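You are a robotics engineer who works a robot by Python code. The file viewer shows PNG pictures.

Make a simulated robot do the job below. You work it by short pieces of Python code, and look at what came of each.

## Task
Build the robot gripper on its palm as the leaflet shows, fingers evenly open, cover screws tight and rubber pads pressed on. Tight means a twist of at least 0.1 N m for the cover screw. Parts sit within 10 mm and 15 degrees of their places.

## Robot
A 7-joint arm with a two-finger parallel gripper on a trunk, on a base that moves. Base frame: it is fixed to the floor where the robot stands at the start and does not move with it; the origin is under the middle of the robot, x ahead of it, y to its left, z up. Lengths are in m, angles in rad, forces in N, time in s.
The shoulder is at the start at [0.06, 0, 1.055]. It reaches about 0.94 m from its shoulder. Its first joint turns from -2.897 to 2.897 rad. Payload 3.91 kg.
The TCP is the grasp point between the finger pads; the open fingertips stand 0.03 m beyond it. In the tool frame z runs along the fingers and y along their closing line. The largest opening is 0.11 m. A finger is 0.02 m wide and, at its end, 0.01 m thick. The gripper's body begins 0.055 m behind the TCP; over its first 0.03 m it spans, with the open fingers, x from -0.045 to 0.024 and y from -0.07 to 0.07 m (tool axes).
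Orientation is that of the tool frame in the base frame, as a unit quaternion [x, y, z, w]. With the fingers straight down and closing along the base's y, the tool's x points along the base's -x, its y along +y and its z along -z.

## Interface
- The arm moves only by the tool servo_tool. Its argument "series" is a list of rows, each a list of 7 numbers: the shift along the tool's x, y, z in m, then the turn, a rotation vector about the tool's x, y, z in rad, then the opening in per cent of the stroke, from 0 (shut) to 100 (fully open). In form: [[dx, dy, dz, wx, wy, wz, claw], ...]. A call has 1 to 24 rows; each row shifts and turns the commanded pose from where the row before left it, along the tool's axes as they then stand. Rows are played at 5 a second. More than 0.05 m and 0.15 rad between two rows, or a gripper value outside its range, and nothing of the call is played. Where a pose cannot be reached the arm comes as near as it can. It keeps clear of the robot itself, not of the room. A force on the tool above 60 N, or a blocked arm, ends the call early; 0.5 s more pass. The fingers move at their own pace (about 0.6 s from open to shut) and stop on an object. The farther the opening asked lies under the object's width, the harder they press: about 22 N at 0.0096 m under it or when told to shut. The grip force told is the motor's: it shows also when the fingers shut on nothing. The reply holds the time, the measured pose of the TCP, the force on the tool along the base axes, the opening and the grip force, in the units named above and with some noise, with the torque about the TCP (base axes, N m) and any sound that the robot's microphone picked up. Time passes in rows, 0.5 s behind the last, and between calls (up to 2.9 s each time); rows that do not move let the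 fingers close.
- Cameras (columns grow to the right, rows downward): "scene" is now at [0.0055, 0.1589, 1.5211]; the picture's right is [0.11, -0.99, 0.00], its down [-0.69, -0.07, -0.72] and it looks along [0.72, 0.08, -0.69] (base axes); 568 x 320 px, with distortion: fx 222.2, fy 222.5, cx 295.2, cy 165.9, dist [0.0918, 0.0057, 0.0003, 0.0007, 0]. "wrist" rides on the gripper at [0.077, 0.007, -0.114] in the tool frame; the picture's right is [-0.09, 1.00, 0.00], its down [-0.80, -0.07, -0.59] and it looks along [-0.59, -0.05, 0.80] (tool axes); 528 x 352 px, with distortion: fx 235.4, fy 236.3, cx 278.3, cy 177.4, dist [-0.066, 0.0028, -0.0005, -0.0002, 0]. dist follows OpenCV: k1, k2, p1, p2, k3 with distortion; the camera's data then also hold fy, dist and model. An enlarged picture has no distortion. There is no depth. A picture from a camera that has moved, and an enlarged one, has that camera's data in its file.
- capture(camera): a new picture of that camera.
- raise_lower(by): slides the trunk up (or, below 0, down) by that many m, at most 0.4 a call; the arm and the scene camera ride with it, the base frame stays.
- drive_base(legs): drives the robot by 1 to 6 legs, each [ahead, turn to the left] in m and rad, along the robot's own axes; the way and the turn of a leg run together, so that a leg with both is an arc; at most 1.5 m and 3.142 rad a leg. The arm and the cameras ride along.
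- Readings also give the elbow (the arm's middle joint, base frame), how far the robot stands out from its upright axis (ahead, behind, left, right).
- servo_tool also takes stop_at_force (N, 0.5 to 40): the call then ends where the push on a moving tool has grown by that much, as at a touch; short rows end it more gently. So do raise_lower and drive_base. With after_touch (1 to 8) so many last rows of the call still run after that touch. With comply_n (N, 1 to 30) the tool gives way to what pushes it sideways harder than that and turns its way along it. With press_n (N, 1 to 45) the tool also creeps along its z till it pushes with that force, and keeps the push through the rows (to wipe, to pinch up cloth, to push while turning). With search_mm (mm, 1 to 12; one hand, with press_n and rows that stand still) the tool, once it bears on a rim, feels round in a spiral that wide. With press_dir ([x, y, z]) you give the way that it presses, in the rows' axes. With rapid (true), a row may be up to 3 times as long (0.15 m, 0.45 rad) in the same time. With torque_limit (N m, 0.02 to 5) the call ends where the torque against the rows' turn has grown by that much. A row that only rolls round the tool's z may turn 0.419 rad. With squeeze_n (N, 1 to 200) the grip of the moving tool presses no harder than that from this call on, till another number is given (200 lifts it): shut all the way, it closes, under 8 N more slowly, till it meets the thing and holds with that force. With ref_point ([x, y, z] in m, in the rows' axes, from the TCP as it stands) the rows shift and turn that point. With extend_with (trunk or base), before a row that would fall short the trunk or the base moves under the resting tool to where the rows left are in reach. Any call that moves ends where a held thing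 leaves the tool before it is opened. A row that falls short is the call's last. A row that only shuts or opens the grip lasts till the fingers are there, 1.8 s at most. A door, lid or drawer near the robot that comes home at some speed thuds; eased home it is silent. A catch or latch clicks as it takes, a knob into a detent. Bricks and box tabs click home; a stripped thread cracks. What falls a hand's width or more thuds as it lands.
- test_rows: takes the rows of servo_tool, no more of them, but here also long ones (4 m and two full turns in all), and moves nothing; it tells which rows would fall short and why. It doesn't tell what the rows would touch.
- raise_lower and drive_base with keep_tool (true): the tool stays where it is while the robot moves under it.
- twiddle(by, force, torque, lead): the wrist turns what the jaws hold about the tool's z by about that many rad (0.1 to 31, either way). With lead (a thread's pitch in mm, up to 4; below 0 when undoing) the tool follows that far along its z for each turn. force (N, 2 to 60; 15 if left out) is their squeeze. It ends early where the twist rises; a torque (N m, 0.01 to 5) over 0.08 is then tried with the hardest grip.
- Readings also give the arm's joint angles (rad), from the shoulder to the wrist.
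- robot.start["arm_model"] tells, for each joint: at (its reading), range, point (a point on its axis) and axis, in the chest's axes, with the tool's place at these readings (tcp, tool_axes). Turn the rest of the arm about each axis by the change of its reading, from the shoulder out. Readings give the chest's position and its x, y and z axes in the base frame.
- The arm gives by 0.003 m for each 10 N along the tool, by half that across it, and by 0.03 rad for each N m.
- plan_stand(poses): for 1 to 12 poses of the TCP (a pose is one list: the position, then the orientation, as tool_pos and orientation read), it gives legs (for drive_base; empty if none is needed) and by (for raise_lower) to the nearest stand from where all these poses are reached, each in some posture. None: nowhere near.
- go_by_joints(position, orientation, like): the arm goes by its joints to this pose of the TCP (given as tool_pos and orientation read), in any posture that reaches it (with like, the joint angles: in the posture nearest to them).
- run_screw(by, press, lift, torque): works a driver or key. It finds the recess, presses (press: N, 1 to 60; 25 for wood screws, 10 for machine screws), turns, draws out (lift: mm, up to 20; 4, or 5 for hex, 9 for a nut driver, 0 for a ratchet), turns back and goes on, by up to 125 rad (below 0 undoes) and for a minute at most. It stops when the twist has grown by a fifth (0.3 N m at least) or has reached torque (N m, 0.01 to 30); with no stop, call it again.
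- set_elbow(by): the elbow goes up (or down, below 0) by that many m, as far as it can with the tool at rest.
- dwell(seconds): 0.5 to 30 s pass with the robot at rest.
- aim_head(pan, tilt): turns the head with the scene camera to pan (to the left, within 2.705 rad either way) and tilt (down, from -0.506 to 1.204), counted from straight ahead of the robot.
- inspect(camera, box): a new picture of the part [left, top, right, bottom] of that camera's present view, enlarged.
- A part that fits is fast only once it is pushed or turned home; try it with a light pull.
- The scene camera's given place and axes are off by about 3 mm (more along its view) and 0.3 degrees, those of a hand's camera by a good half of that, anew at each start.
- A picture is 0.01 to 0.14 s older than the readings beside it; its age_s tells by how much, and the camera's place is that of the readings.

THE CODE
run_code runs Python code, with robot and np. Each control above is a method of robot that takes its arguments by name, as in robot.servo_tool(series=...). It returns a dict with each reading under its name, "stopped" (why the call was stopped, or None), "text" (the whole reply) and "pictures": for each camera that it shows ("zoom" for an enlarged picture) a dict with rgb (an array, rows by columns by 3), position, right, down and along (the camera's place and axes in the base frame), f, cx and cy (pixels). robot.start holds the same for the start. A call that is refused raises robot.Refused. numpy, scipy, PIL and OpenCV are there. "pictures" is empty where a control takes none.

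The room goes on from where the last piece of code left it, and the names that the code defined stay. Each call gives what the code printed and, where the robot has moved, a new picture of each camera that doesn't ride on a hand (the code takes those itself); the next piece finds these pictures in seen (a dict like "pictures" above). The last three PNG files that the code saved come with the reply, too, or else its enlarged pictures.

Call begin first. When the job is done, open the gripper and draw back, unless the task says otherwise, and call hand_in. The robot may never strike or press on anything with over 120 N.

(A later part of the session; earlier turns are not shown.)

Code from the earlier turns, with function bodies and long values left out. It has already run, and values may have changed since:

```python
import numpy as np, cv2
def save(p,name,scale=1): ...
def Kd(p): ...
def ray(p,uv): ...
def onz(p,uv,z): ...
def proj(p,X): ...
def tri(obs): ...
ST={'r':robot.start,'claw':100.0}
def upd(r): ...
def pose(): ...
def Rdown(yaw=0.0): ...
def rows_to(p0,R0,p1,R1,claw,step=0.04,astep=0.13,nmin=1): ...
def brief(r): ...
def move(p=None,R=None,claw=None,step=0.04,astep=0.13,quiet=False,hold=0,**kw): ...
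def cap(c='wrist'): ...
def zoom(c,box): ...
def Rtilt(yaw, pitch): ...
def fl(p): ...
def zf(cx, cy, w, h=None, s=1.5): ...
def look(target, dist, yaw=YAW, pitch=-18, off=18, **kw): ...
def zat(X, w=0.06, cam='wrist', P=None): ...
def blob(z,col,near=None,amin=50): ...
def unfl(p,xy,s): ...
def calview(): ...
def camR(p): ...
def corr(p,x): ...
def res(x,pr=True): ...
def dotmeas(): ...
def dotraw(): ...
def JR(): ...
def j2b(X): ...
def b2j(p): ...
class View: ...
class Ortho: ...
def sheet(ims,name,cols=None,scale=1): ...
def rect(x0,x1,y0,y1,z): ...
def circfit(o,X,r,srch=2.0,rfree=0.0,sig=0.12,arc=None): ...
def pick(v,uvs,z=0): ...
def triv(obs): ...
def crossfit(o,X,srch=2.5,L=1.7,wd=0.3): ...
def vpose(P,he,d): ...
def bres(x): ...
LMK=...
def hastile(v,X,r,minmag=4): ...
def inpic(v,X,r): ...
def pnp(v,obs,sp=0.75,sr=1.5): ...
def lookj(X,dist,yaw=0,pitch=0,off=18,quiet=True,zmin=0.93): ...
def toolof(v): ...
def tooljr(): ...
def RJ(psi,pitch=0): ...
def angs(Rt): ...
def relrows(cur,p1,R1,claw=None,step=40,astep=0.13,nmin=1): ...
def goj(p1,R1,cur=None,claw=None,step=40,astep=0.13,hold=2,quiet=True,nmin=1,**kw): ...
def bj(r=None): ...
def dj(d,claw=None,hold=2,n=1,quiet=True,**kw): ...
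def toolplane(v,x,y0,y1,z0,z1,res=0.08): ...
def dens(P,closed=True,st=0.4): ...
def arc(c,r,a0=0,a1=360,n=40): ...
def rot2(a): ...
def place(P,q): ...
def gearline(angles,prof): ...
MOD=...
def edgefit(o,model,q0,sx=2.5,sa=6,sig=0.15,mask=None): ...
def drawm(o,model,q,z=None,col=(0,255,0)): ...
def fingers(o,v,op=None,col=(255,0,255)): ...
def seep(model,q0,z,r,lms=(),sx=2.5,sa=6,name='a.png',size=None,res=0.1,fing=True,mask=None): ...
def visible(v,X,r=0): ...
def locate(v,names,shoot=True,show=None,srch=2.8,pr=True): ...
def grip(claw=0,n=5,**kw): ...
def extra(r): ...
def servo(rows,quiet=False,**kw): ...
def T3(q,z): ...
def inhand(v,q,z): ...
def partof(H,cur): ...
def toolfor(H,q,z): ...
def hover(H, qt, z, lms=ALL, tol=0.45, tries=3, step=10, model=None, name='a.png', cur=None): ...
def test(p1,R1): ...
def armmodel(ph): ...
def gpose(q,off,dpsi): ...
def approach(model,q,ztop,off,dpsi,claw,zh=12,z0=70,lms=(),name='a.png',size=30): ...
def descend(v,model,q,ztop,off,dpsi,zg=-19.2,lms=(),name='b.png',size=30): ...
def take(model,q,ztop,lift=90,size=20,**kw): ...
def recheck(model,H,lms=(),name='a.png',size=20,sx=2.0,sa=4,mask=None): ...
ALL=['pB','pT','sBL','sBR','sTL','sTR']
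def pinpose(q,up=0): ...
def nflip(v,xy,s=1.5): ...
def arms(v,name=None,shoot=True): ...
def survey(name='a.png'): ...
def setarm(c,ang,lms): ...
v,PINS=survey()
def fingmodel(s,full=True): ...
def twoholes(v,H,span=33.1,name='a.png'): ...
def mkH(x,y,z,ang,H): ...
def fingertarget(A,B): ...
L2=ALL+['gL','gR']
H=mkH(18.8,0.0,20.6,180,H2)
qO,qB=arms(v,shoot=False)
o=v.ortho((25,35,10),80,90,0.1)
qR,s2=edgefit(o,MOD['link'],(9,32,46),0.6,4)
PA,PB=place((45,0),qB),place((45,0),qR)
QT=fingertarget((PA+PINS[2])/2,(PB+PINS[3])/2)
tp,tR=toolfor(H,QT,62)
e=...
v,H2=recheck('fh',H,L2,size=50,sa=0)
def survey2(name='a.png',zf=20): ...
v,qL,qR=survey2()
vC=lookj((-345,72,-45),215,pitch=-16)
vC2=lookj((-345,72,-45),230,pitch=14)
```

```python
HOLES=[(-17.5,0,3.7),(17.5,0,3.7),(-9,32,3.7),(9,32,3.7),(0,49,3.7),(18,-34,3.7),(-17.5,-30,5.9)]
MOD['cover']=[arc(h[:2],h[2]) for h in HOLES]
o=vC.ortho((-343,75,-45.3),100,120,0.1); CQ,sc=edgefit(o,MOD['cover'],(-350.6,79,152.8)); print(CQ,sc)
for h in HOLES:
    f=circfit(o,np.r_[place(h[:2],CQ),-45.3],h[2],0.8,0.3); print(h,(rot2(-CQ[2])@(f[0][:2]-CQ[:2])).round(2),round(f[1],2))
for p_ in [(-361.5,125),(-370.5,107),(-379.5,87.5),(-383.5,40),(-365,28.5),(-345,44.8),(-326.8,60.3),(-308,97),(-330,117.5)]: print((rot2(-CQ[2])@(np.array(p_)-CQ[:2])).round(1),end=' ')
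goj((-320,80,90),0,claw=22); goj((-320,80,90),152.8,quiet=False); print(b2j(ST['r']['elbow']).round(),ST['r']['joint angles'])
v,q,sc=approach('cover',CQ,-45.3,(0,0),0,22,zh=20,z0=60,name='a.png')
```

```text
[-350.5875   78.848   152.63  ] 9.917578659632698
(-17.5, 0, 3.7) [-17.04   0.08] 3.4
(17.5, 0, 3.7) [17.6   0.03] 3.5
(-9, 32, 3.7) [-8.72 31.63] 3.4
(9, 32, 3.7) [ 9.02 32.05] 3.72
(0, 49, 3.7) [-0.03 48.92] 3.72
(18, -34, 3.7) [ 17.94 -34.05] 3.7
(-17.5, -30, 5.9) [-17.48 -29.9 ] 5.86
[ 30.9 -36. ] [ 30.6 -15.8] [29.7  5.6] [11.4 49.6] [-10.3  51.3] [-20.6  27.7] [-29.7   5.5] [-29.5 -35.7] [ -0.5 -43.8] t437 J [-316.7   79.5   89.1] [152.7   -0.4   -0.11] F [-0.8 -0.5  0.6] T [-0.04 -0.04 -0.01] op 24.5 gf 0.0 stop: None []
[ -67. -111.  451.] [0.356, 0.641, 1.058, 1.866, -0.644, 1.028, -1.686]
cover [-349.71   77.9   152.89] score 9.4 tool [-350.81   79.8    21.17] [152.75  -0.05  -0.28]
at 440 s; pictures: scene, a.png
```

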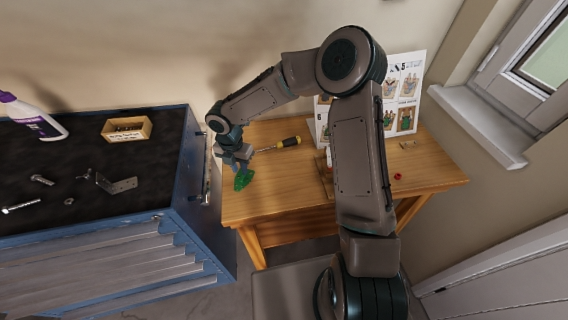

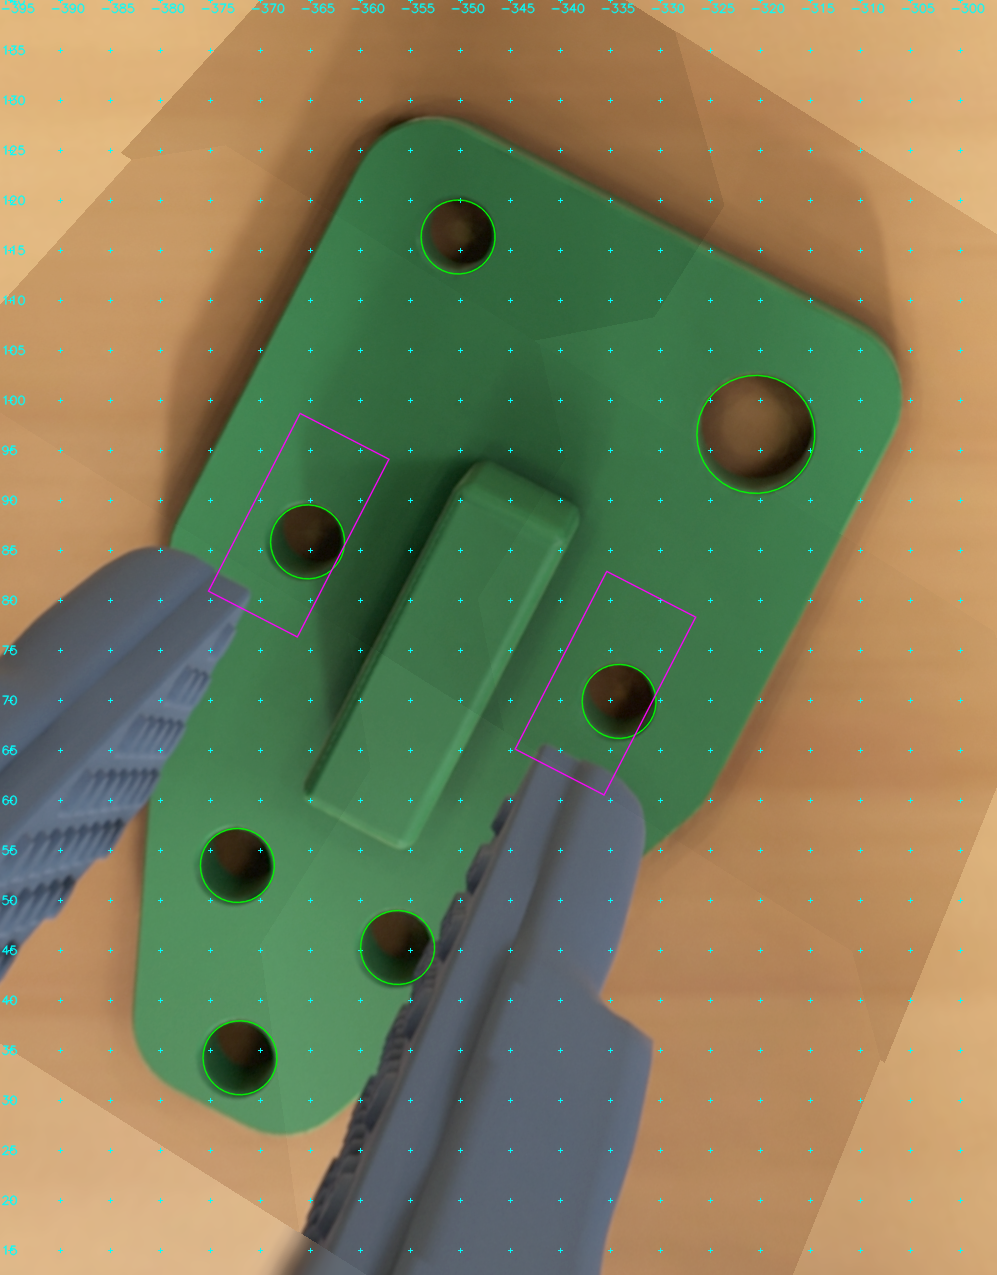

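```python
v,q,sc=descend(v,'cover',q,-45.3,(0,0),0,zg=-12.2,size=20,name='b.png')
h=inhand(v,q,-45.3)[0]
if sc>5 and abs(h[1])<3 and abs(h[0])<4 and 32<h[2]<35:
    H=take('cover',q,-45.3,lift=100); v,H2=recheck('cover',H,size=30)
```

```text
t442 J [-352.    78.6  -11.1] [153.15   0.03   0.11] F [0.1 0.5 0.5] T [0.   0.02 0.03] op 24.5 gf 0.2 stop: None []
cover [-348.94   78.35  152.71] score 7.9 tool [-350.71   77.93  -12.53] [153.07   0.08   0.08]
in tool [ 1.11  1.37 32.78]
t444 J [-351.4   77.5  -10.8] [153.15   0.03   0.11] F [ 0.3 -0.3  0.3] T [ 0.01 -0.03 -0.02] op 11.1 gf 21.7 stop: None []
  >> mean force: [-0.08, 0.05, 0.29]
cover [-350.24   78.95  152.71] score 6.8 tool [-351.     77.98  -12.03] [153.08   0.08   0.09]
dz 0.62 in hand [ 0.87  0.25 33.88] -89.64
t446 J [-349.3   76.2   87.2] [153.04   0.03   0.11] F [ 0.5  0.2 -0.1] T [ 0.01 -0.    0.02] op 11.1 gf 22.0 stop: None []
cover pred [-347.99   75.86  152.77] z 53.05 seen-pred [-0.06  0.    0.17] score 7.2
at 446 s; pictures: scene, b.png, a.png
```

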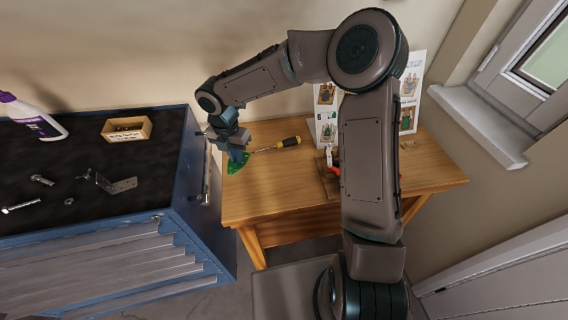

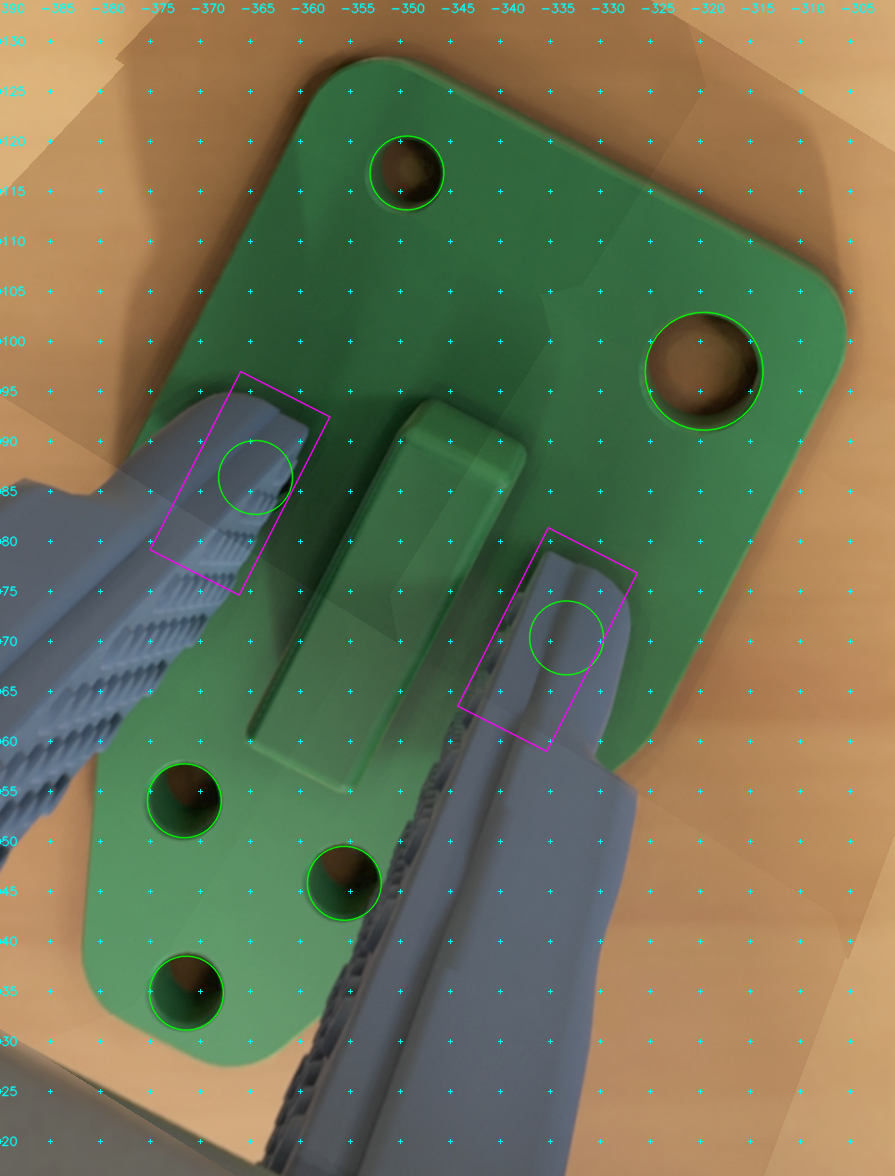

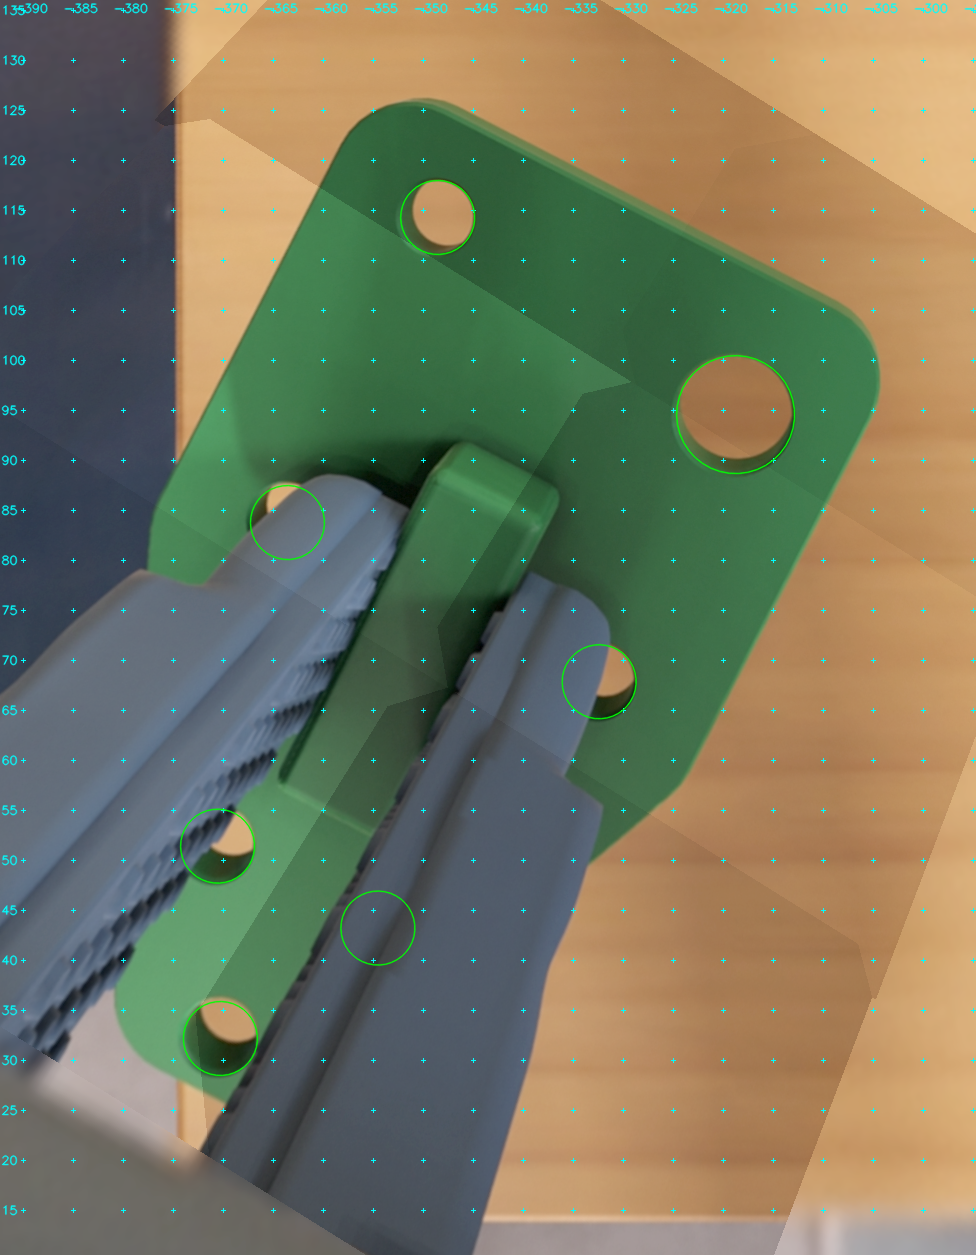

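```python
H=H2; QT=np.array([0,0,0.])
goj((-280,60,110),152.8); goj((-200,30,110),10); tp,tR=toolfor(H,QT,70); goj(tp,tR,quiet=False); print(b2j(ST['r']['elbow']).round())
L3=['sBL','sBR','sTL','sTR']
v,e=hover(H,QT,40,L3,tries=1)
v,e=hover(H,QT,23.5,L3,tries=5,step=4)
v,H2=recheck('cover',H,L3,size=50); save(fl(v.P),'b.png',1.5)
```

```text
t453 J [  0.8  -1.9 101.7] [-0.17  0.45 -0.15] F [-0.2  0.7 -0.2] T [-0.01 -0.02  0.01] op 11.1 gf 22.1 stop: None []
[ -68. -272.  526.]
pose corr [ 0.3  0.3 -0.   0.3 -0.4  0.2] res sBL 0.01 sBR 0.01
 err [-0.47 -3.45 29.01 -0.25] tilt [-0.41  0.02]
pose corr [ 0.5  0.3  0.7  0.3 -0.5 -0. ] res sBL 0.01 sBR 0.02
 err [-0.67  1.94  0.02 -0.26] tilt [ 0.06 -0.11]
pose corr [ 0.5  0.3  0.7  0.3 -0.5 -0. ] res sBL 0.01 sBR 0.02
 err [-0.67  1.94 16.52 -0.26] tilt [ 0.06 -0.11]
pose corr [-0.8 -0.3  0.  -0.3  0.7 -0.5] res sBL 0.02 sBR 0.02
 err [ 0.75 -0.11  0.48  0.28] tilt [ 0.02 -0.15]
pose corr [-0.9  0.5 -0.   0.4  0.7  0.1] res sBL 0.01 sBR 0.01
 err [-0.64  0.26  0.13  0.25] tilt [ 0.09 -0.12]
pose corr [ 0.4 -0.3 -0.1 -0.3 -0.4  0.2] res sBL 0.01 sBR 0.01
 err [-0.85 -0.58 -0.01 -0.24] tilt [0.2  0.44]
pose corr [ 0.1  0.3  0.4  0.3 -0.1 -0. ] res sBL 0.01 sBR 0.01
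 err [ 1.34 -0.12 -0.24 -0.23] tilt [ 0.11 -0.09]
pose corr [ 0.4 -0.4  0.6 -0.3 -0.4 -0. ] res sBL 0.01 sBR 0.02
 err [-0.59  0.21 -0.2   0.24] tilt [-0.4  -0.01]
pose corr [ 0.4 -0.4  0.6 -0.3 -0.4 -0. ] res sBL 0.01 sBR 0.02
cover pred [-0.59  0.21  0.24] z 23.31 seen-pred [ 0.41 -0.1   0.09] score 7.1
at 459 s; pictures: scene, a.png, b.png
```

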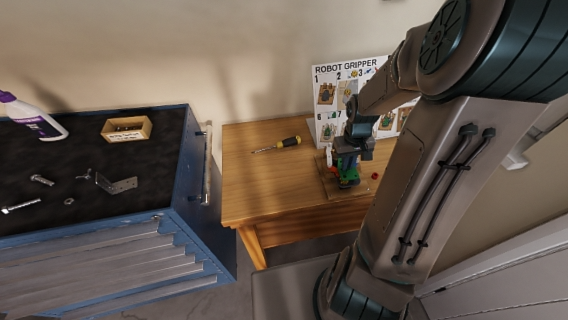

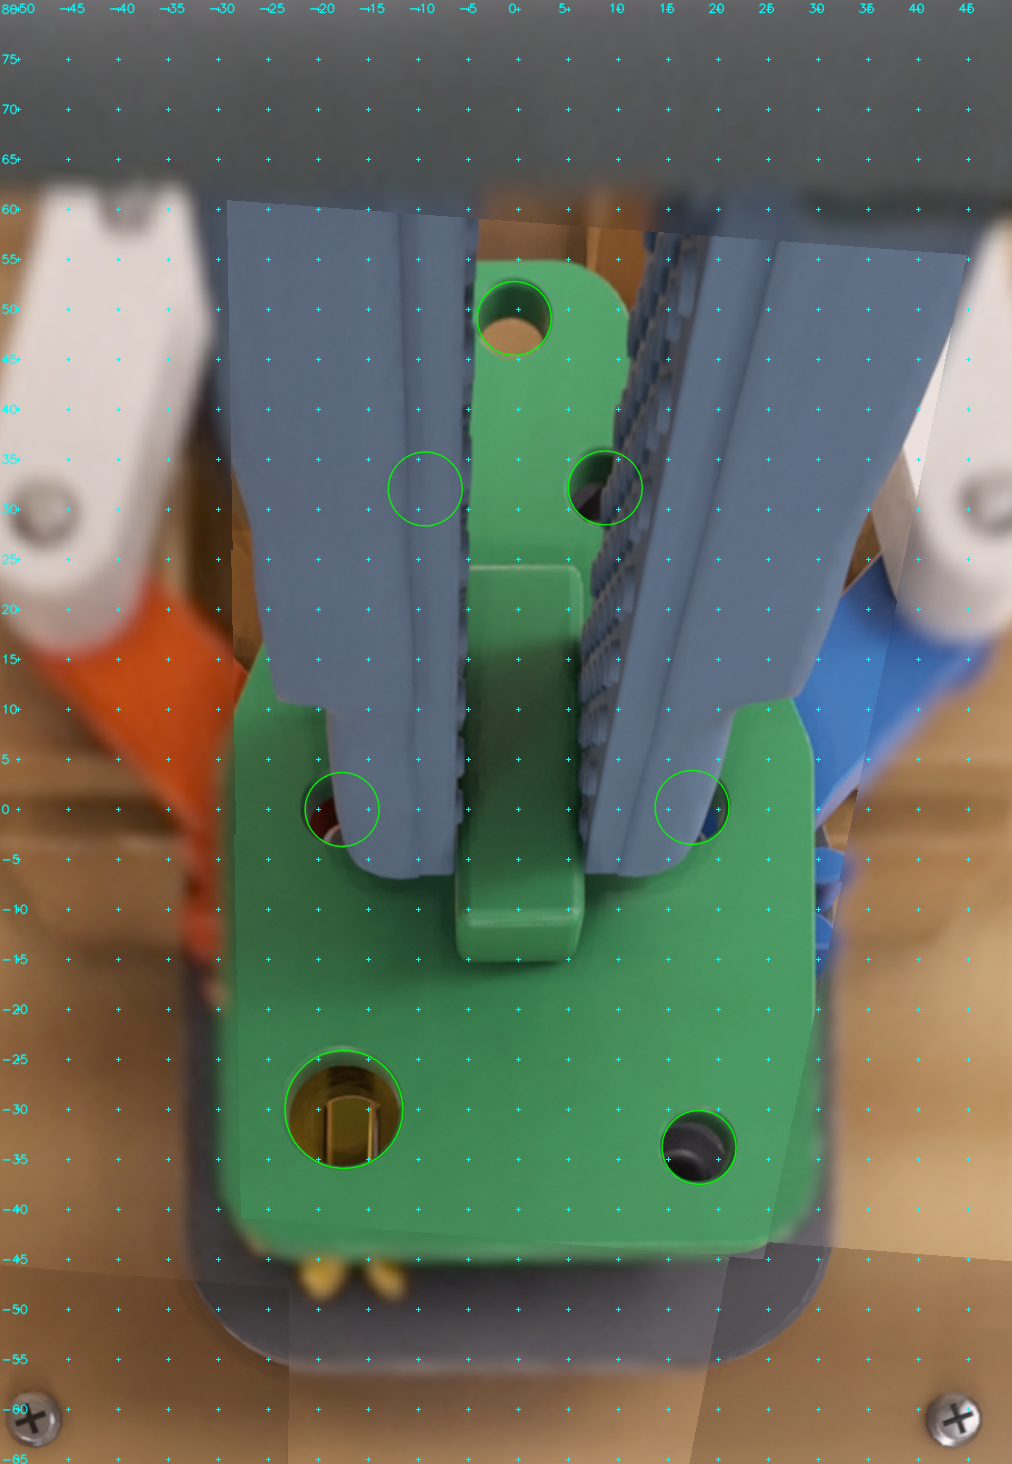

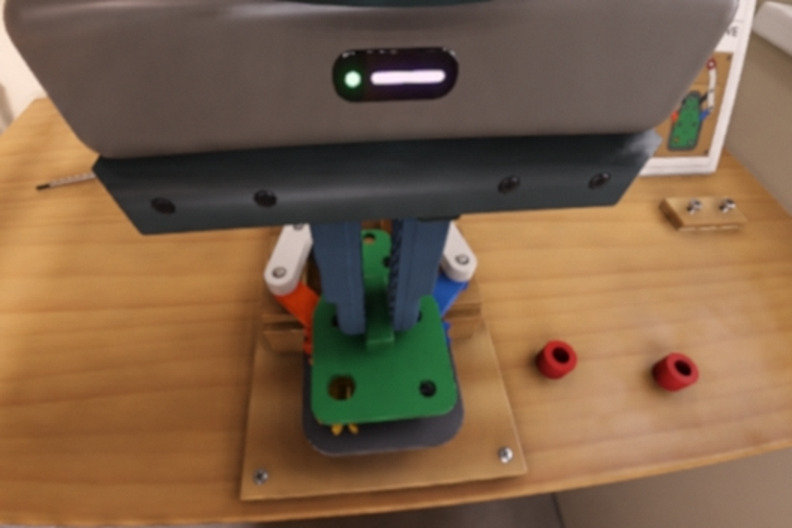

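```python
H=H2
r=dj((0.15,-0.1,-13),n=13,hold=0,stop_at_force=5,quiet=False)
v,H2=recheck('cover',H,L3,size=30)
```

```text
t462 J [ 0.4  1.  51.1] [ 0.41  0.34 -0.14] F [ 0.2 -1.1  1.1] T [0.03 0.01 0.01] op 11.1 gf 21.8 stop: stopped in row 12: the force on the tool changed by as much as was asked; the commanded pose now lies on the row's line, as far along as the tool got []
pose corr [ 0.4  0.1  0.9  0.1 -0.5  0.9] res sBL 0.03 sBR 0.04
cover pred [0.53 0.23 0.34] z 15.77 seen-pred [-0. -0.  0.] score 7.5
at 462 s; pictures: scene, a.png
```

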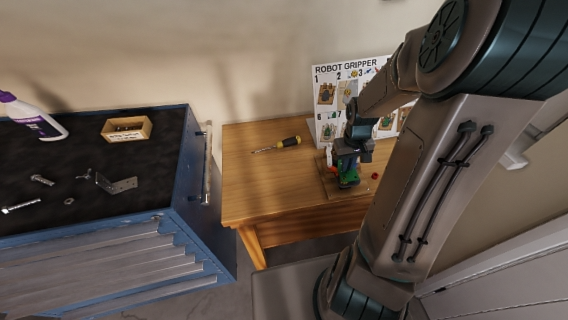

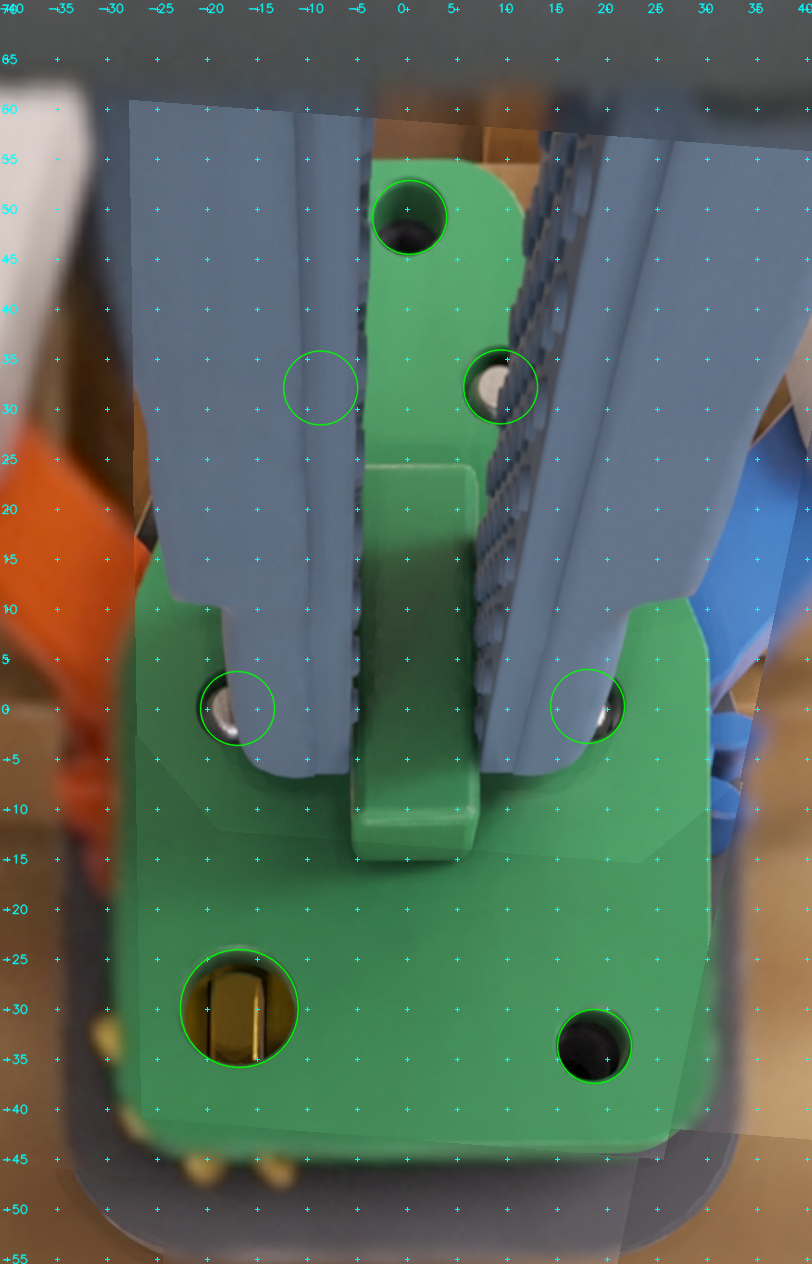

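```python
r=dj((-0.5,-0.2,-3),n=4,hold=0,stop_at_force=10,quiet=False)
v,e=hover(H,QT,14.5,L3,tries=0)
grip(17,4); dj((0,0,25),n=5,quiet=False); dj((0,0,35),n=2,claw=100)
va=lookj((0,10,15),200,pitch=-14); locate(va,L3); va.cover(rect(-32,32,-45,57,15))
vb=lookj((0,5,15),210,yaw=90,pitch=10); locate(vb,L3); vb.cover(rect(-32,32,-45,57,15))
ims=[]
for vv in (va,vb):
    o=vv.ortho((0,5,14.8),76,110,0.12); q,sc=edgefit(o,MOD['cover'],QT,1.5,2); print(q,sc,vv.c); ims.append(drawm(o.gain().grid(10),MOD['cover'],q)); vv.q=q
print(triv([(vv,vv.dirto(np.r_[vv.q[:2],14.8])) for vv in (va,vb)]))
sheet(ims,'a.png')
```

```text
t463 J [ 0.1  1.1 51.1] [ 0.41  0.34 -0.14] F [ 1.4 -0.8  1.5] T [ 0.03  0.02 -0.02] op 11.1 gf 22.2 stop: stopped in row 4: the force on the tool changed by as much as was asked; the commanded pose now lies on the row's line, as far along as the tool got []
pose corr [ 0.3  0.1  0.9  0.1 -0.4  0.9] res sBL 0.03 sBR 0.04
 err [0.25 0.27 1.17 0.31] tilt [-0.34 -0.02]
t464 J [-1.   3.  49.7] [ 0.41  0.34 -0.14] F [-0.  -0.1 -0.5] T [-0.01  0.   -0.03] op 19.3 gf 0.0 stop: None []
  >> mean force: [-0.21, -0.04, 0.29]
t466 J [-2.   2.2 73.8] [ 0.3   0.23 -0.02] F [-0.1 -0.2 -0.7] T [-0.02 -0.02  0.02] op 19.3 gf 0.0 stop: None []
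pose corr [-0.2  0.3  0.1  0.2 -0.1 -1.6] res sBL 0.04 sBR 0.04
pose corr [ 0.5  1.1  0.9  1.3 -0.3  0.1] res sBL 0.01 sTR 0.03
[0.2181 0.4059 0.255 ] 10.675171767278554 [ -6.9129  -4.076  214.0961]
[-0.1759  0.5079  0.34  ] 9.710540081814814 [ 98.5067   0.1506 199.9263]
(array([ 0.1915,  0.4486, 15.4842]), array([0.06, 0.06]))
at 471 s; pictures: scene, a.png
```

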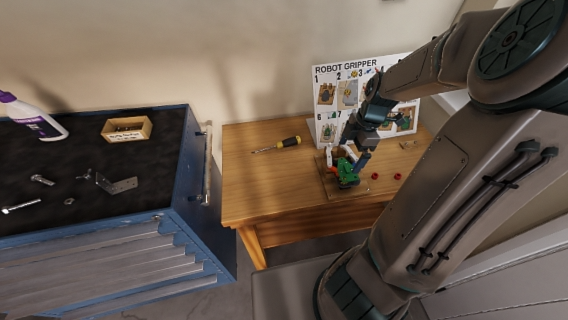

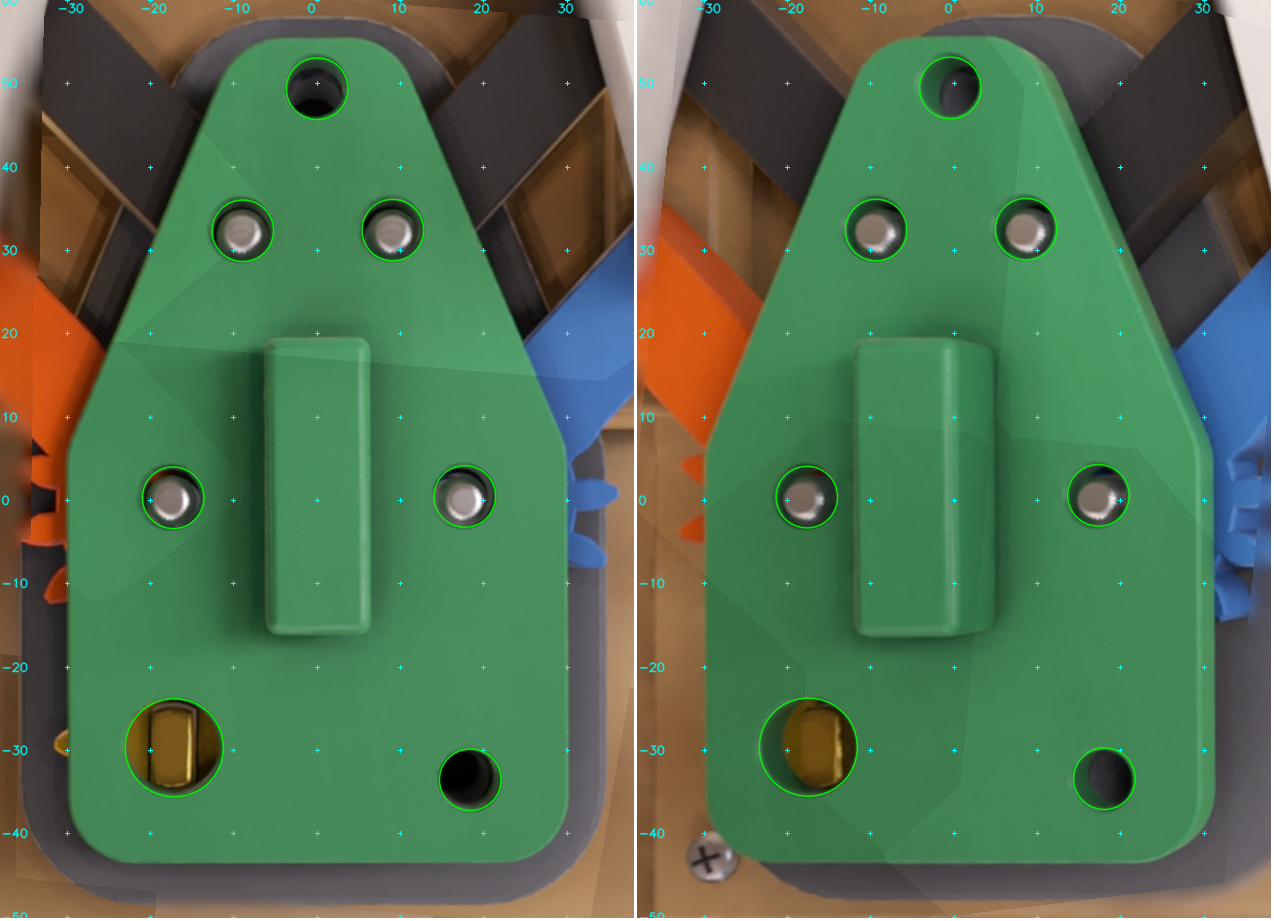

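```python
goj((60,10,130),0); goj((270,60,110),0)
s1=lookj((309,116,-33),200,pitch=-14); s1.cover(rect(280,340,100,130,-33))
s2=lookj((309,116,-33),210,pitch=35,zmin=0.9); bj(); s2.cover(rect(280,340,95,135,-33))
sheet([v.ortho((309,116,-33),76,50,0.07).gain().grid(5) for v in (s1,s2)],'a.png',1); print(s1.c,s2.c); save(fl(s2.tiles[0]),'b.png',2)
```

```text
t480 J [309.2  79.5  45.3] [ 0.13  0.1  32.66] F [-0.2 -0.2  0.6] T [-0.04 -0.02  0.02] op 109.9 gf 0.0 stop: None []
[303.7419 102.7749 164.9133] [299.155  -49.0666  95.16  ]
at 480 s; pictures: scene, a.png, b.png
```

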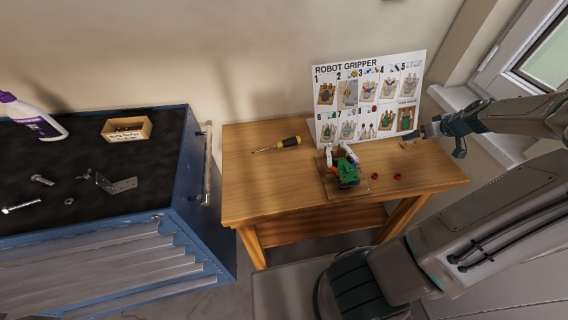

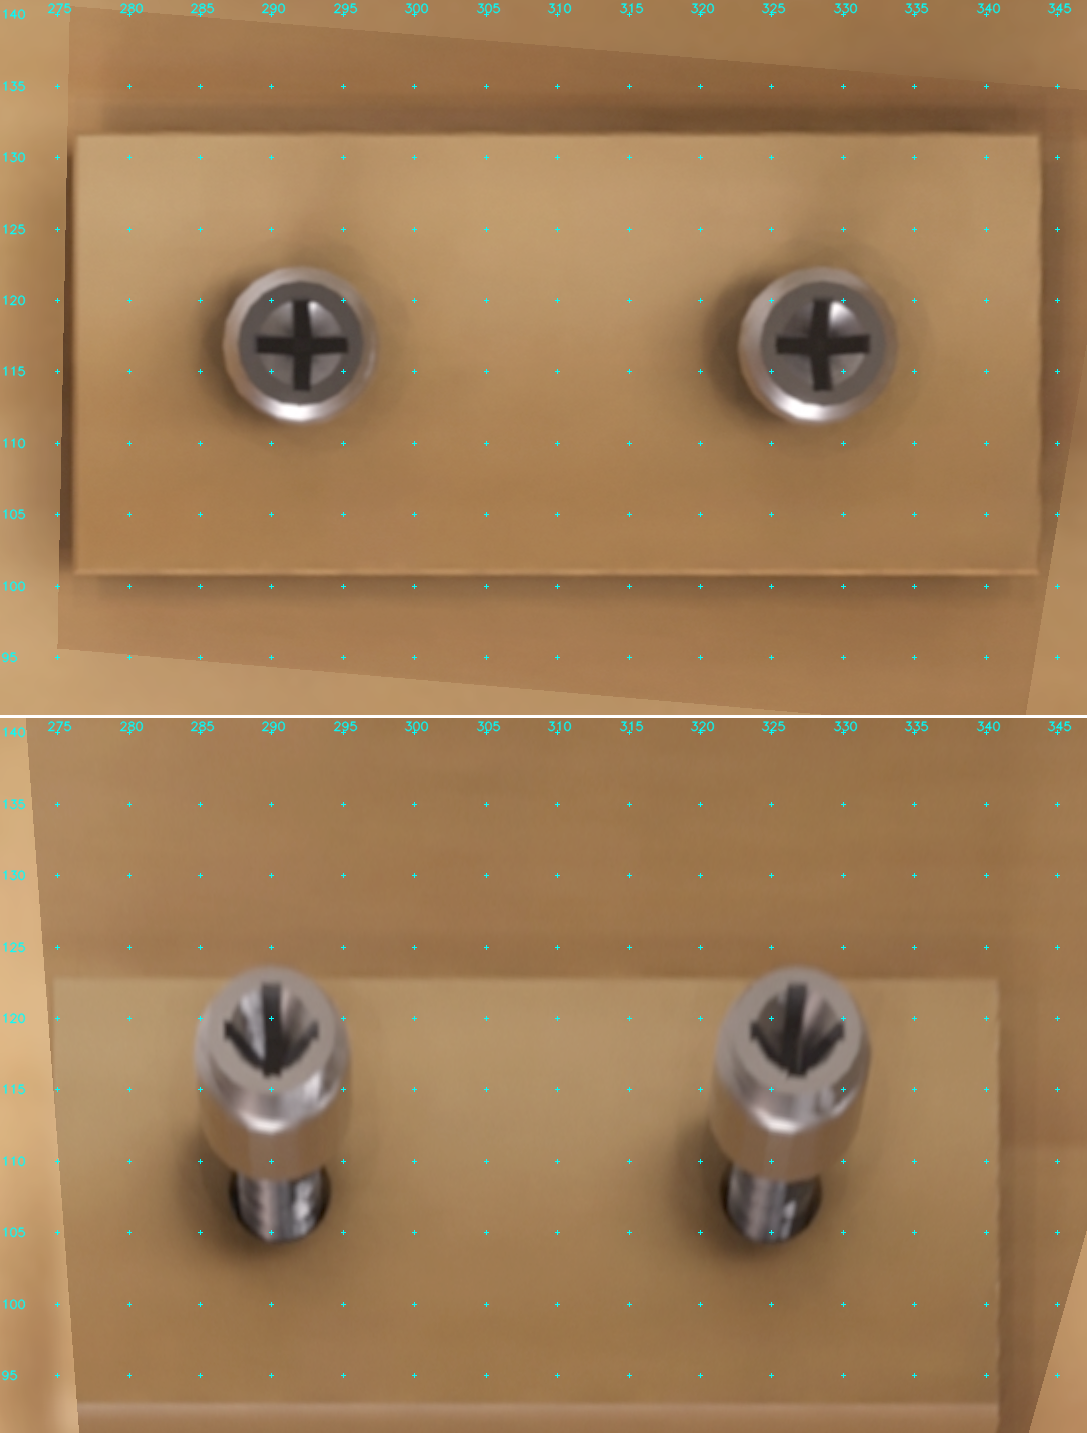

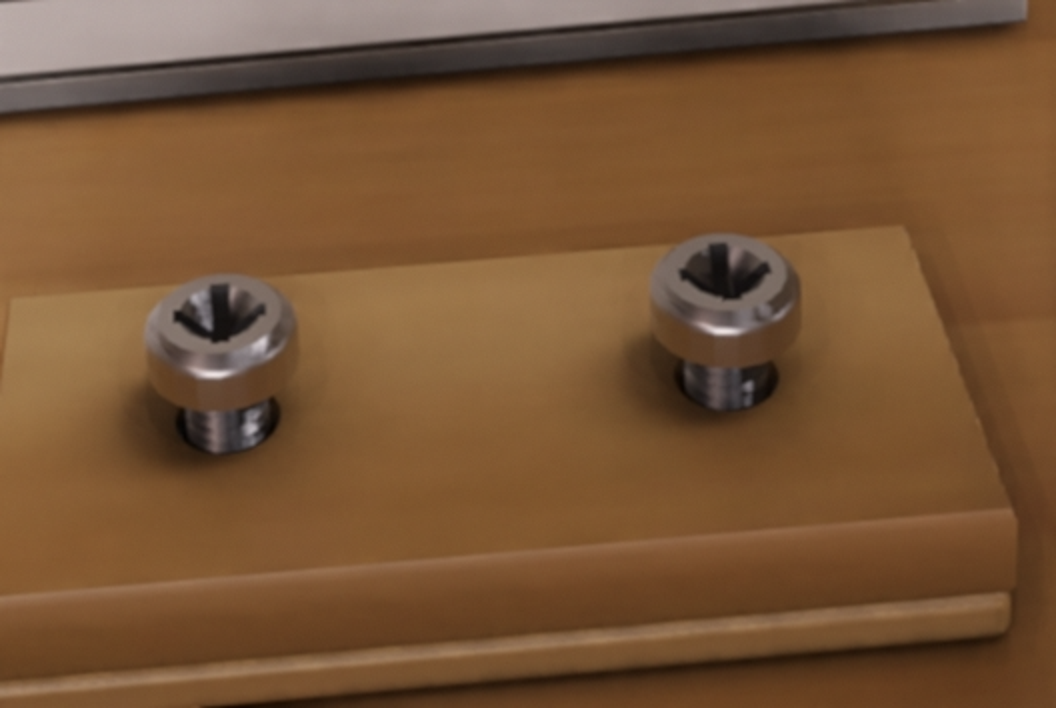

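```python
print('elbow',b2j(ST['r']['elbow']).round())
SC=[]
for a,b in [((292.1,116.9),(290,119.2)),((328.5,116.9),(326.7,119.2))]:
    X,e=triv([(s1,pick(s1,a,-33)),(s2,pick(s2,b,-33))]); print(X,e); SC.append(X)
print('holder top',triv([(s1,pick(s1,(343.8,131.7),-33)),(s2,pick(s2,(340.8,122.8),-33))]))
cr=[(-3.2,-0.6),(-3.2,0.6)]
MOD['screw']=[arc((0,0),4.35),arc((0,0),3.3,15,75,8),arc((0,0),3.3,105,165,8),arc((0,0),3.3,195,255,8),arc((0,0),3.3,285,345,8)]
goj((280,100,90),0,claw=20); print('elbow',b2j(ST['r']['elbow']).round())
ZS=-31.3
v,q,sc=approach('screw',(291.5,116.7,0),ZS,(0,0),0,20,zh=14,z0=50,name=None)
save(fingers(drawm(v.ortho((291.5,116.7,ZS),50,40,0.05).gain().grid(5),MOD['screw'],q),v).im,'a.png')
```

```text
elbow [ 165. -291.  410.]
[291.1678 116.7651 -31.1976] [1.04 1.04]
[327.2874 116.8281 -31.131 ] [0.97 0.97]
holder top (array([344.2592, 132.8546, -40.387 ]), array([1.02, 1.02]))
elbow [ 102. -181.  414.]
screw [292.25 116.75  10.  ] score 8.3 tool [291.55 116.62  14.49] [-0.23  0.3  -0.35]
at 484 s; pictures: scene, a.png
```

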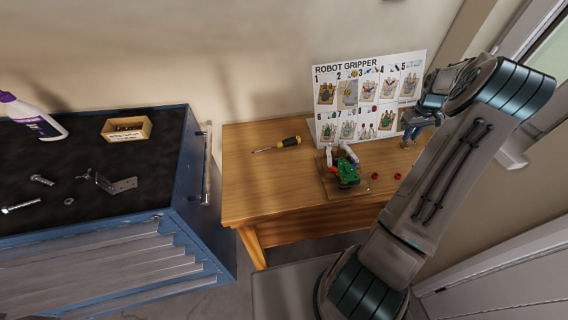

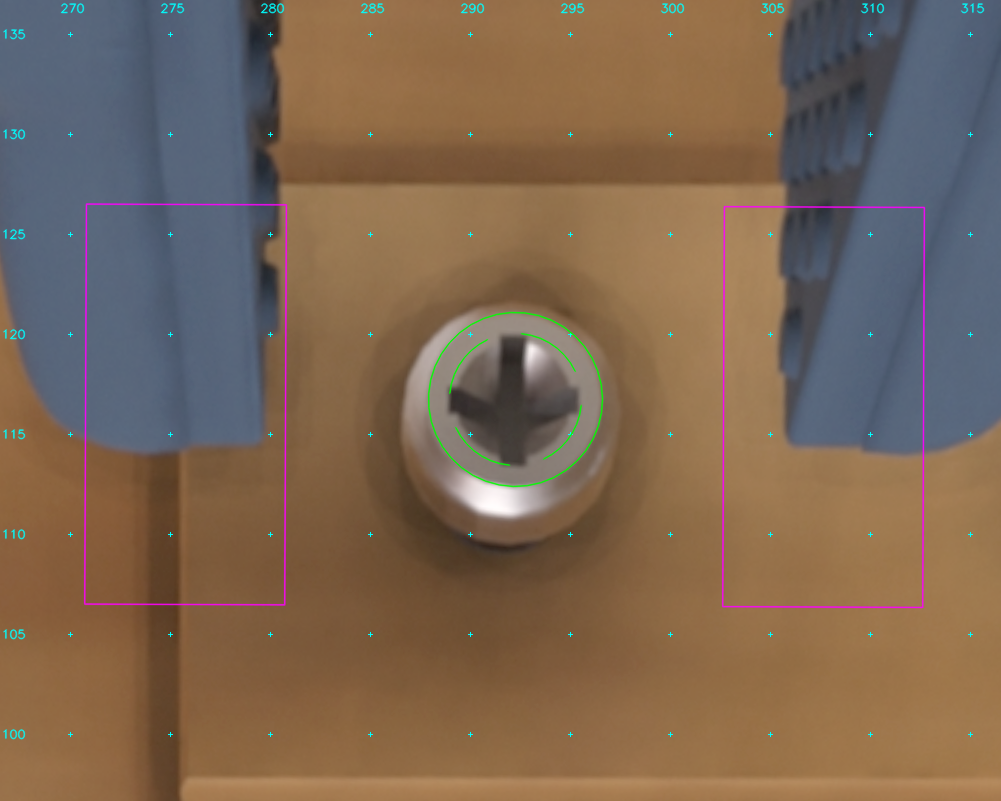

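```python
def seescrew(q,z,lms=(),name=None,sx=2.5):
    v=View()
    if lms: locate(v,list(lms))
    else: v.c[2]+=(tooljr()[0][2]-toolof(v)[0][2])/2
    v.around(np.r_[q[:2],z],6); o=v.ortho(np.r_[q[:2],z],40,30,0.05); q2,sc=edgefit(o,MOD['screw'][:1]+[arc((0,0),3.3)],np.r_[q[:2],0],sx,0,sig=0.1)
    h=inhand(v,q2,z)[0]; print('screw',q2[:2].round(2),'score %.1f'%sc,'in tool',h.round(2))
    if name: save(fingers(drawm(o.gain().grid(5),MOD['screw'][:1],q2),v).im,name)
    return v,q2,h,sc
def pickscrew(v,q):
    goj((q[0],q[1],-7.2),0,toolof(v),step=3,stop_at_force=3,quiet=False)
    for k in range(5):
        v,q,h,sc=seescrew(q,ZS,name='b.png')
        if sc<5: return None
        if (abs(h[0])<0.6 and abs(h[1])<0.6 and abs(h[2]-24.1)<0.9) or k==4: break
        goj((q[0],q[1],-7.2),0,toolof(v),stop_at_force=3)
    if np.abs(h[:2]).max()>1.3: return None
    grip(0,7,squeeze_n=25); v,q,h,sc=seescrew(q,ZS)
    H=inhand(v,q,ZS); dj((0,0,14),n=7,stop_at_force=8,quiet=False); dj((0,0,40),n=2); return H
H=pickscrew(v,q)
if H is not None:
    v=View(); q0,z=partof(H,toolof(v)); v,q,h,sc=seescrew(q0,z,name='a.png'); save(fl(v.tiles[0]),'c.png',2)
```

```text
t486 J [291.8 117.  -10. ] [ 0.06  0.11 -0.01] F [-0.2  0.2 -0.9] T [-0.01 -0.04  0.01] op 21.9 gf 0.1 stop: None []
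screw [290.2  115.85] score 9.8 in tool [ 1.08 -0.37 21.51]
screw [292.1 116.1] score 9.3 in tool [-0.5  -0.71 25.97]
screw [290.8  116.35] score 9.4 in tool [ 0.09  0.78 23.95]
screw [290.8 116.3] score 9.4 in tool [ 0.15  0.77 23.75]
screw [291.6 115.7] score 9.6 in tool [-0.47 -0.73 24.43]
t491 J [290.9 116.9  -6.8] [-0.17  0.35  0.09] F [ 0.1  0.2 -0.7] T [-0.   -0.01 -0.03] op 9.9 gf 21.7 stop: None []
  >> mean force: [-0.09, -0.18, -0.01]
screw [291.15 115.85] score 7.5 in tool [-0.55 -0.12 24.22]
t493 J [288.4 116.9   8.1] [-0.17  0.35  0.09] F [-0.   0.7  0. ] T [0.   0.02 0.  ] op 9.9 gf 21.6 stop: None []
screw [290.76 115.16] score 9.2 in tool [-0.6  -0.12 24.3 ]
at 494 s; pictures: scene, b.png, a.png, c.png
```

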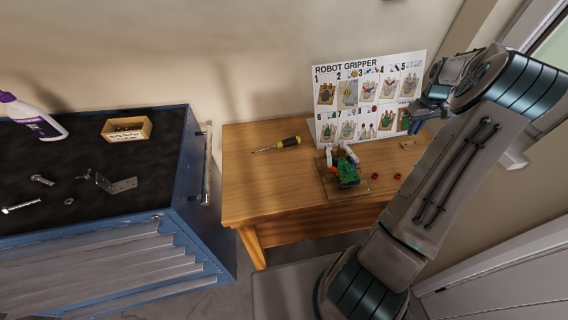

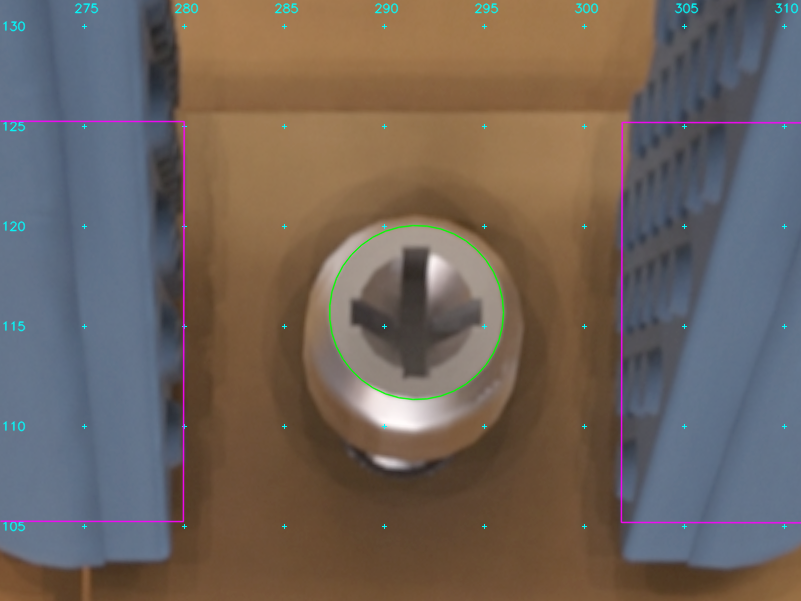

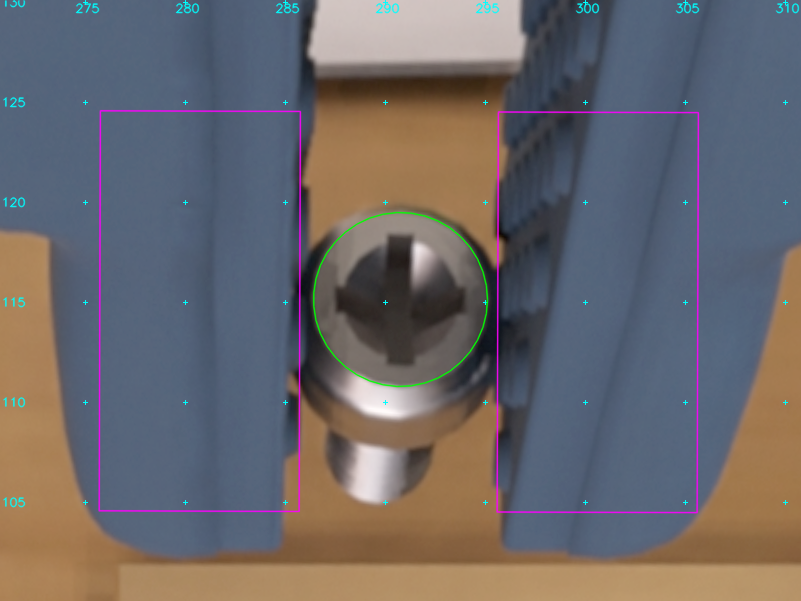

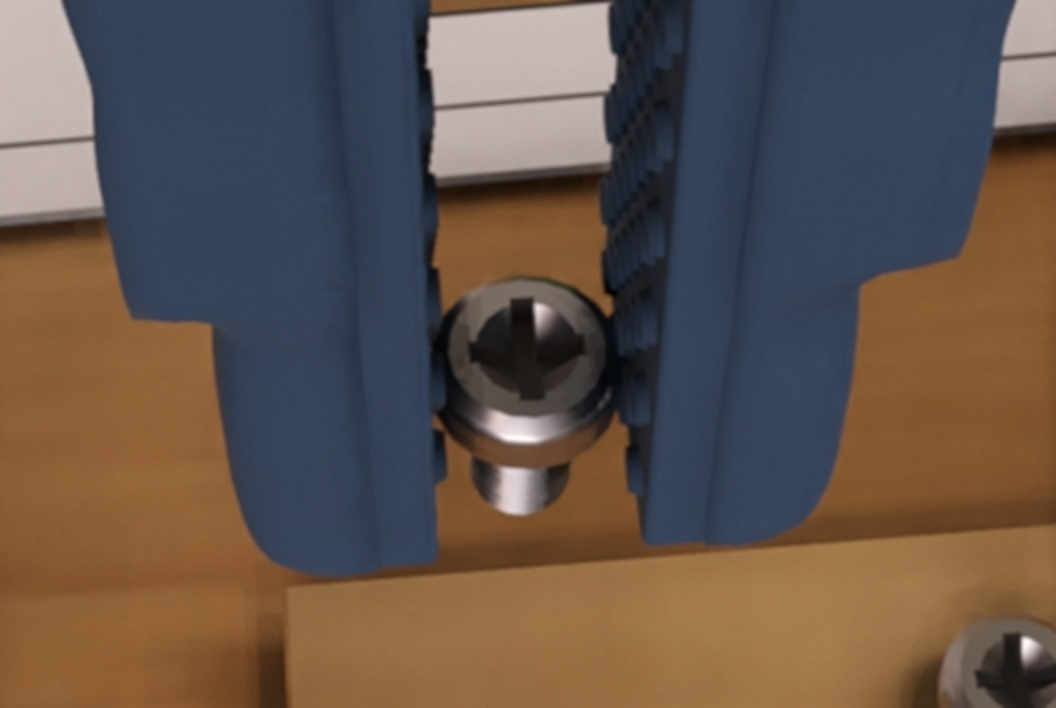

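```python
H=inhand(v,q,z); H=(H[0],RJ(0).T)
CV=np.array([0.19,0.45,0.3])
for n,h in (('cS',HOLES[6]),('cB',HOLES[5]),('cT',HOLES[4]),('cgL',HOLES[0]),('cgR',HOLES[1])): LMK[n]=(tuple(place(h[:2],CV))+(15.5,),'c',h[2],0.15)
QT=np.array([0,49.2,0.])
goj((200,60,110),0); tp,tR=toolfor(H,QT,70); goj(tp,tR,quiet=False)
L4=['sBL','sBR','sTL','sTR','cS','cB','gL','gR','lL','lR']
v,e=hover(H,QT,45,L4,tries=1)
v,e=hover(H,QT,33.5,L4,tries=5,step=4,tol=0.35)
v.around((0,49,20),10); save(v.ortho((0,49,15.5),50,50,0.06).gain().grid(5).circ((0,49,15.5),3.7).im,'a.png')
vs=View('scene'); vs.around((0,49,30),3); save(vs.tiles[0],'b.png',2); save(fl(v.P),'c.png',1.3)
```

```text
t498 J [-2.8 49.3 95.5] [ 0.17 -0.11  0.01] F [-0.1 -0.2  0.1] T [-0.01  0.04 -0.02] op 9.9 gf 21.9 stop: None []
pose corr [ 0.5  1.7 -0.4  0.5 -0.6  0.8] res sTL 0.04 sTR 0.02 cB 0.10 gL 0.36 gR 0.39 lL 0.29 lR 0.32
 err [-2.34  0.02 25.15  0.2 ] tilt [0.09 0.12]
pose corr [-0.3  1.6 -0.4  0.3 -0.5 -0.9] res sTL 0.04 gL 0.26 gR 0.08 lL 0.37 lR 0.34
 err [2.55 0.32 0.42 0.15] tilt [ 0.09 -0.43]
pose corr [-0.3  1.6 -0.4  0.3 -0.5 -0.9] res sTL 0.04 gL 0.26 gR 0.09 lL 0.37 lR 0.33
 err [ 2.54  0.32 11.92  0.15] tilt [ 0.09 -0.44]
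pose corr [ 0.3  0.3  0.6  0.  -1.2 -1.5] res sTL 0.02 sTR 0.07 gL 0.19 gR 0.12 lL 0.38 lR 0.35
 err [ 0.17 -1.38  0.22 -0.34] tilt [0.09 0.08]
pose corr [-0.2  0.2 -0.6 -0.6 -0.1 -1.4] res sTL 0.02 sTR 0.04 gL 0.22 gR 0.13 lL 0.41 lR 0.33
 err [-0.36  0.52  0.1   0.15] tilt [-0.37  0.2 ]
pose corr [ 0.2  0.8 -0.3 -0.6 -1.6 -1.1] res sTL 0.05 sTR 0.07 gL 0.18 gR 0.21 lL 0.39 lR 0.33
 err [ 0.28 -0.77  0.19  0.17] tilt [0.05 0.09]
pose corr [-1.   1.2  0.2  0.9  0.  -0.9] res sTL 0.04 gL 0.28 gR 0.06 lL 0.36 lR 0.35
 err [ 0.01 -0.02 -0.42 -0.27] tilt [ 0.1 -0.3]
at 502 s; pictures: scene, a.png, b.png, c.png
```

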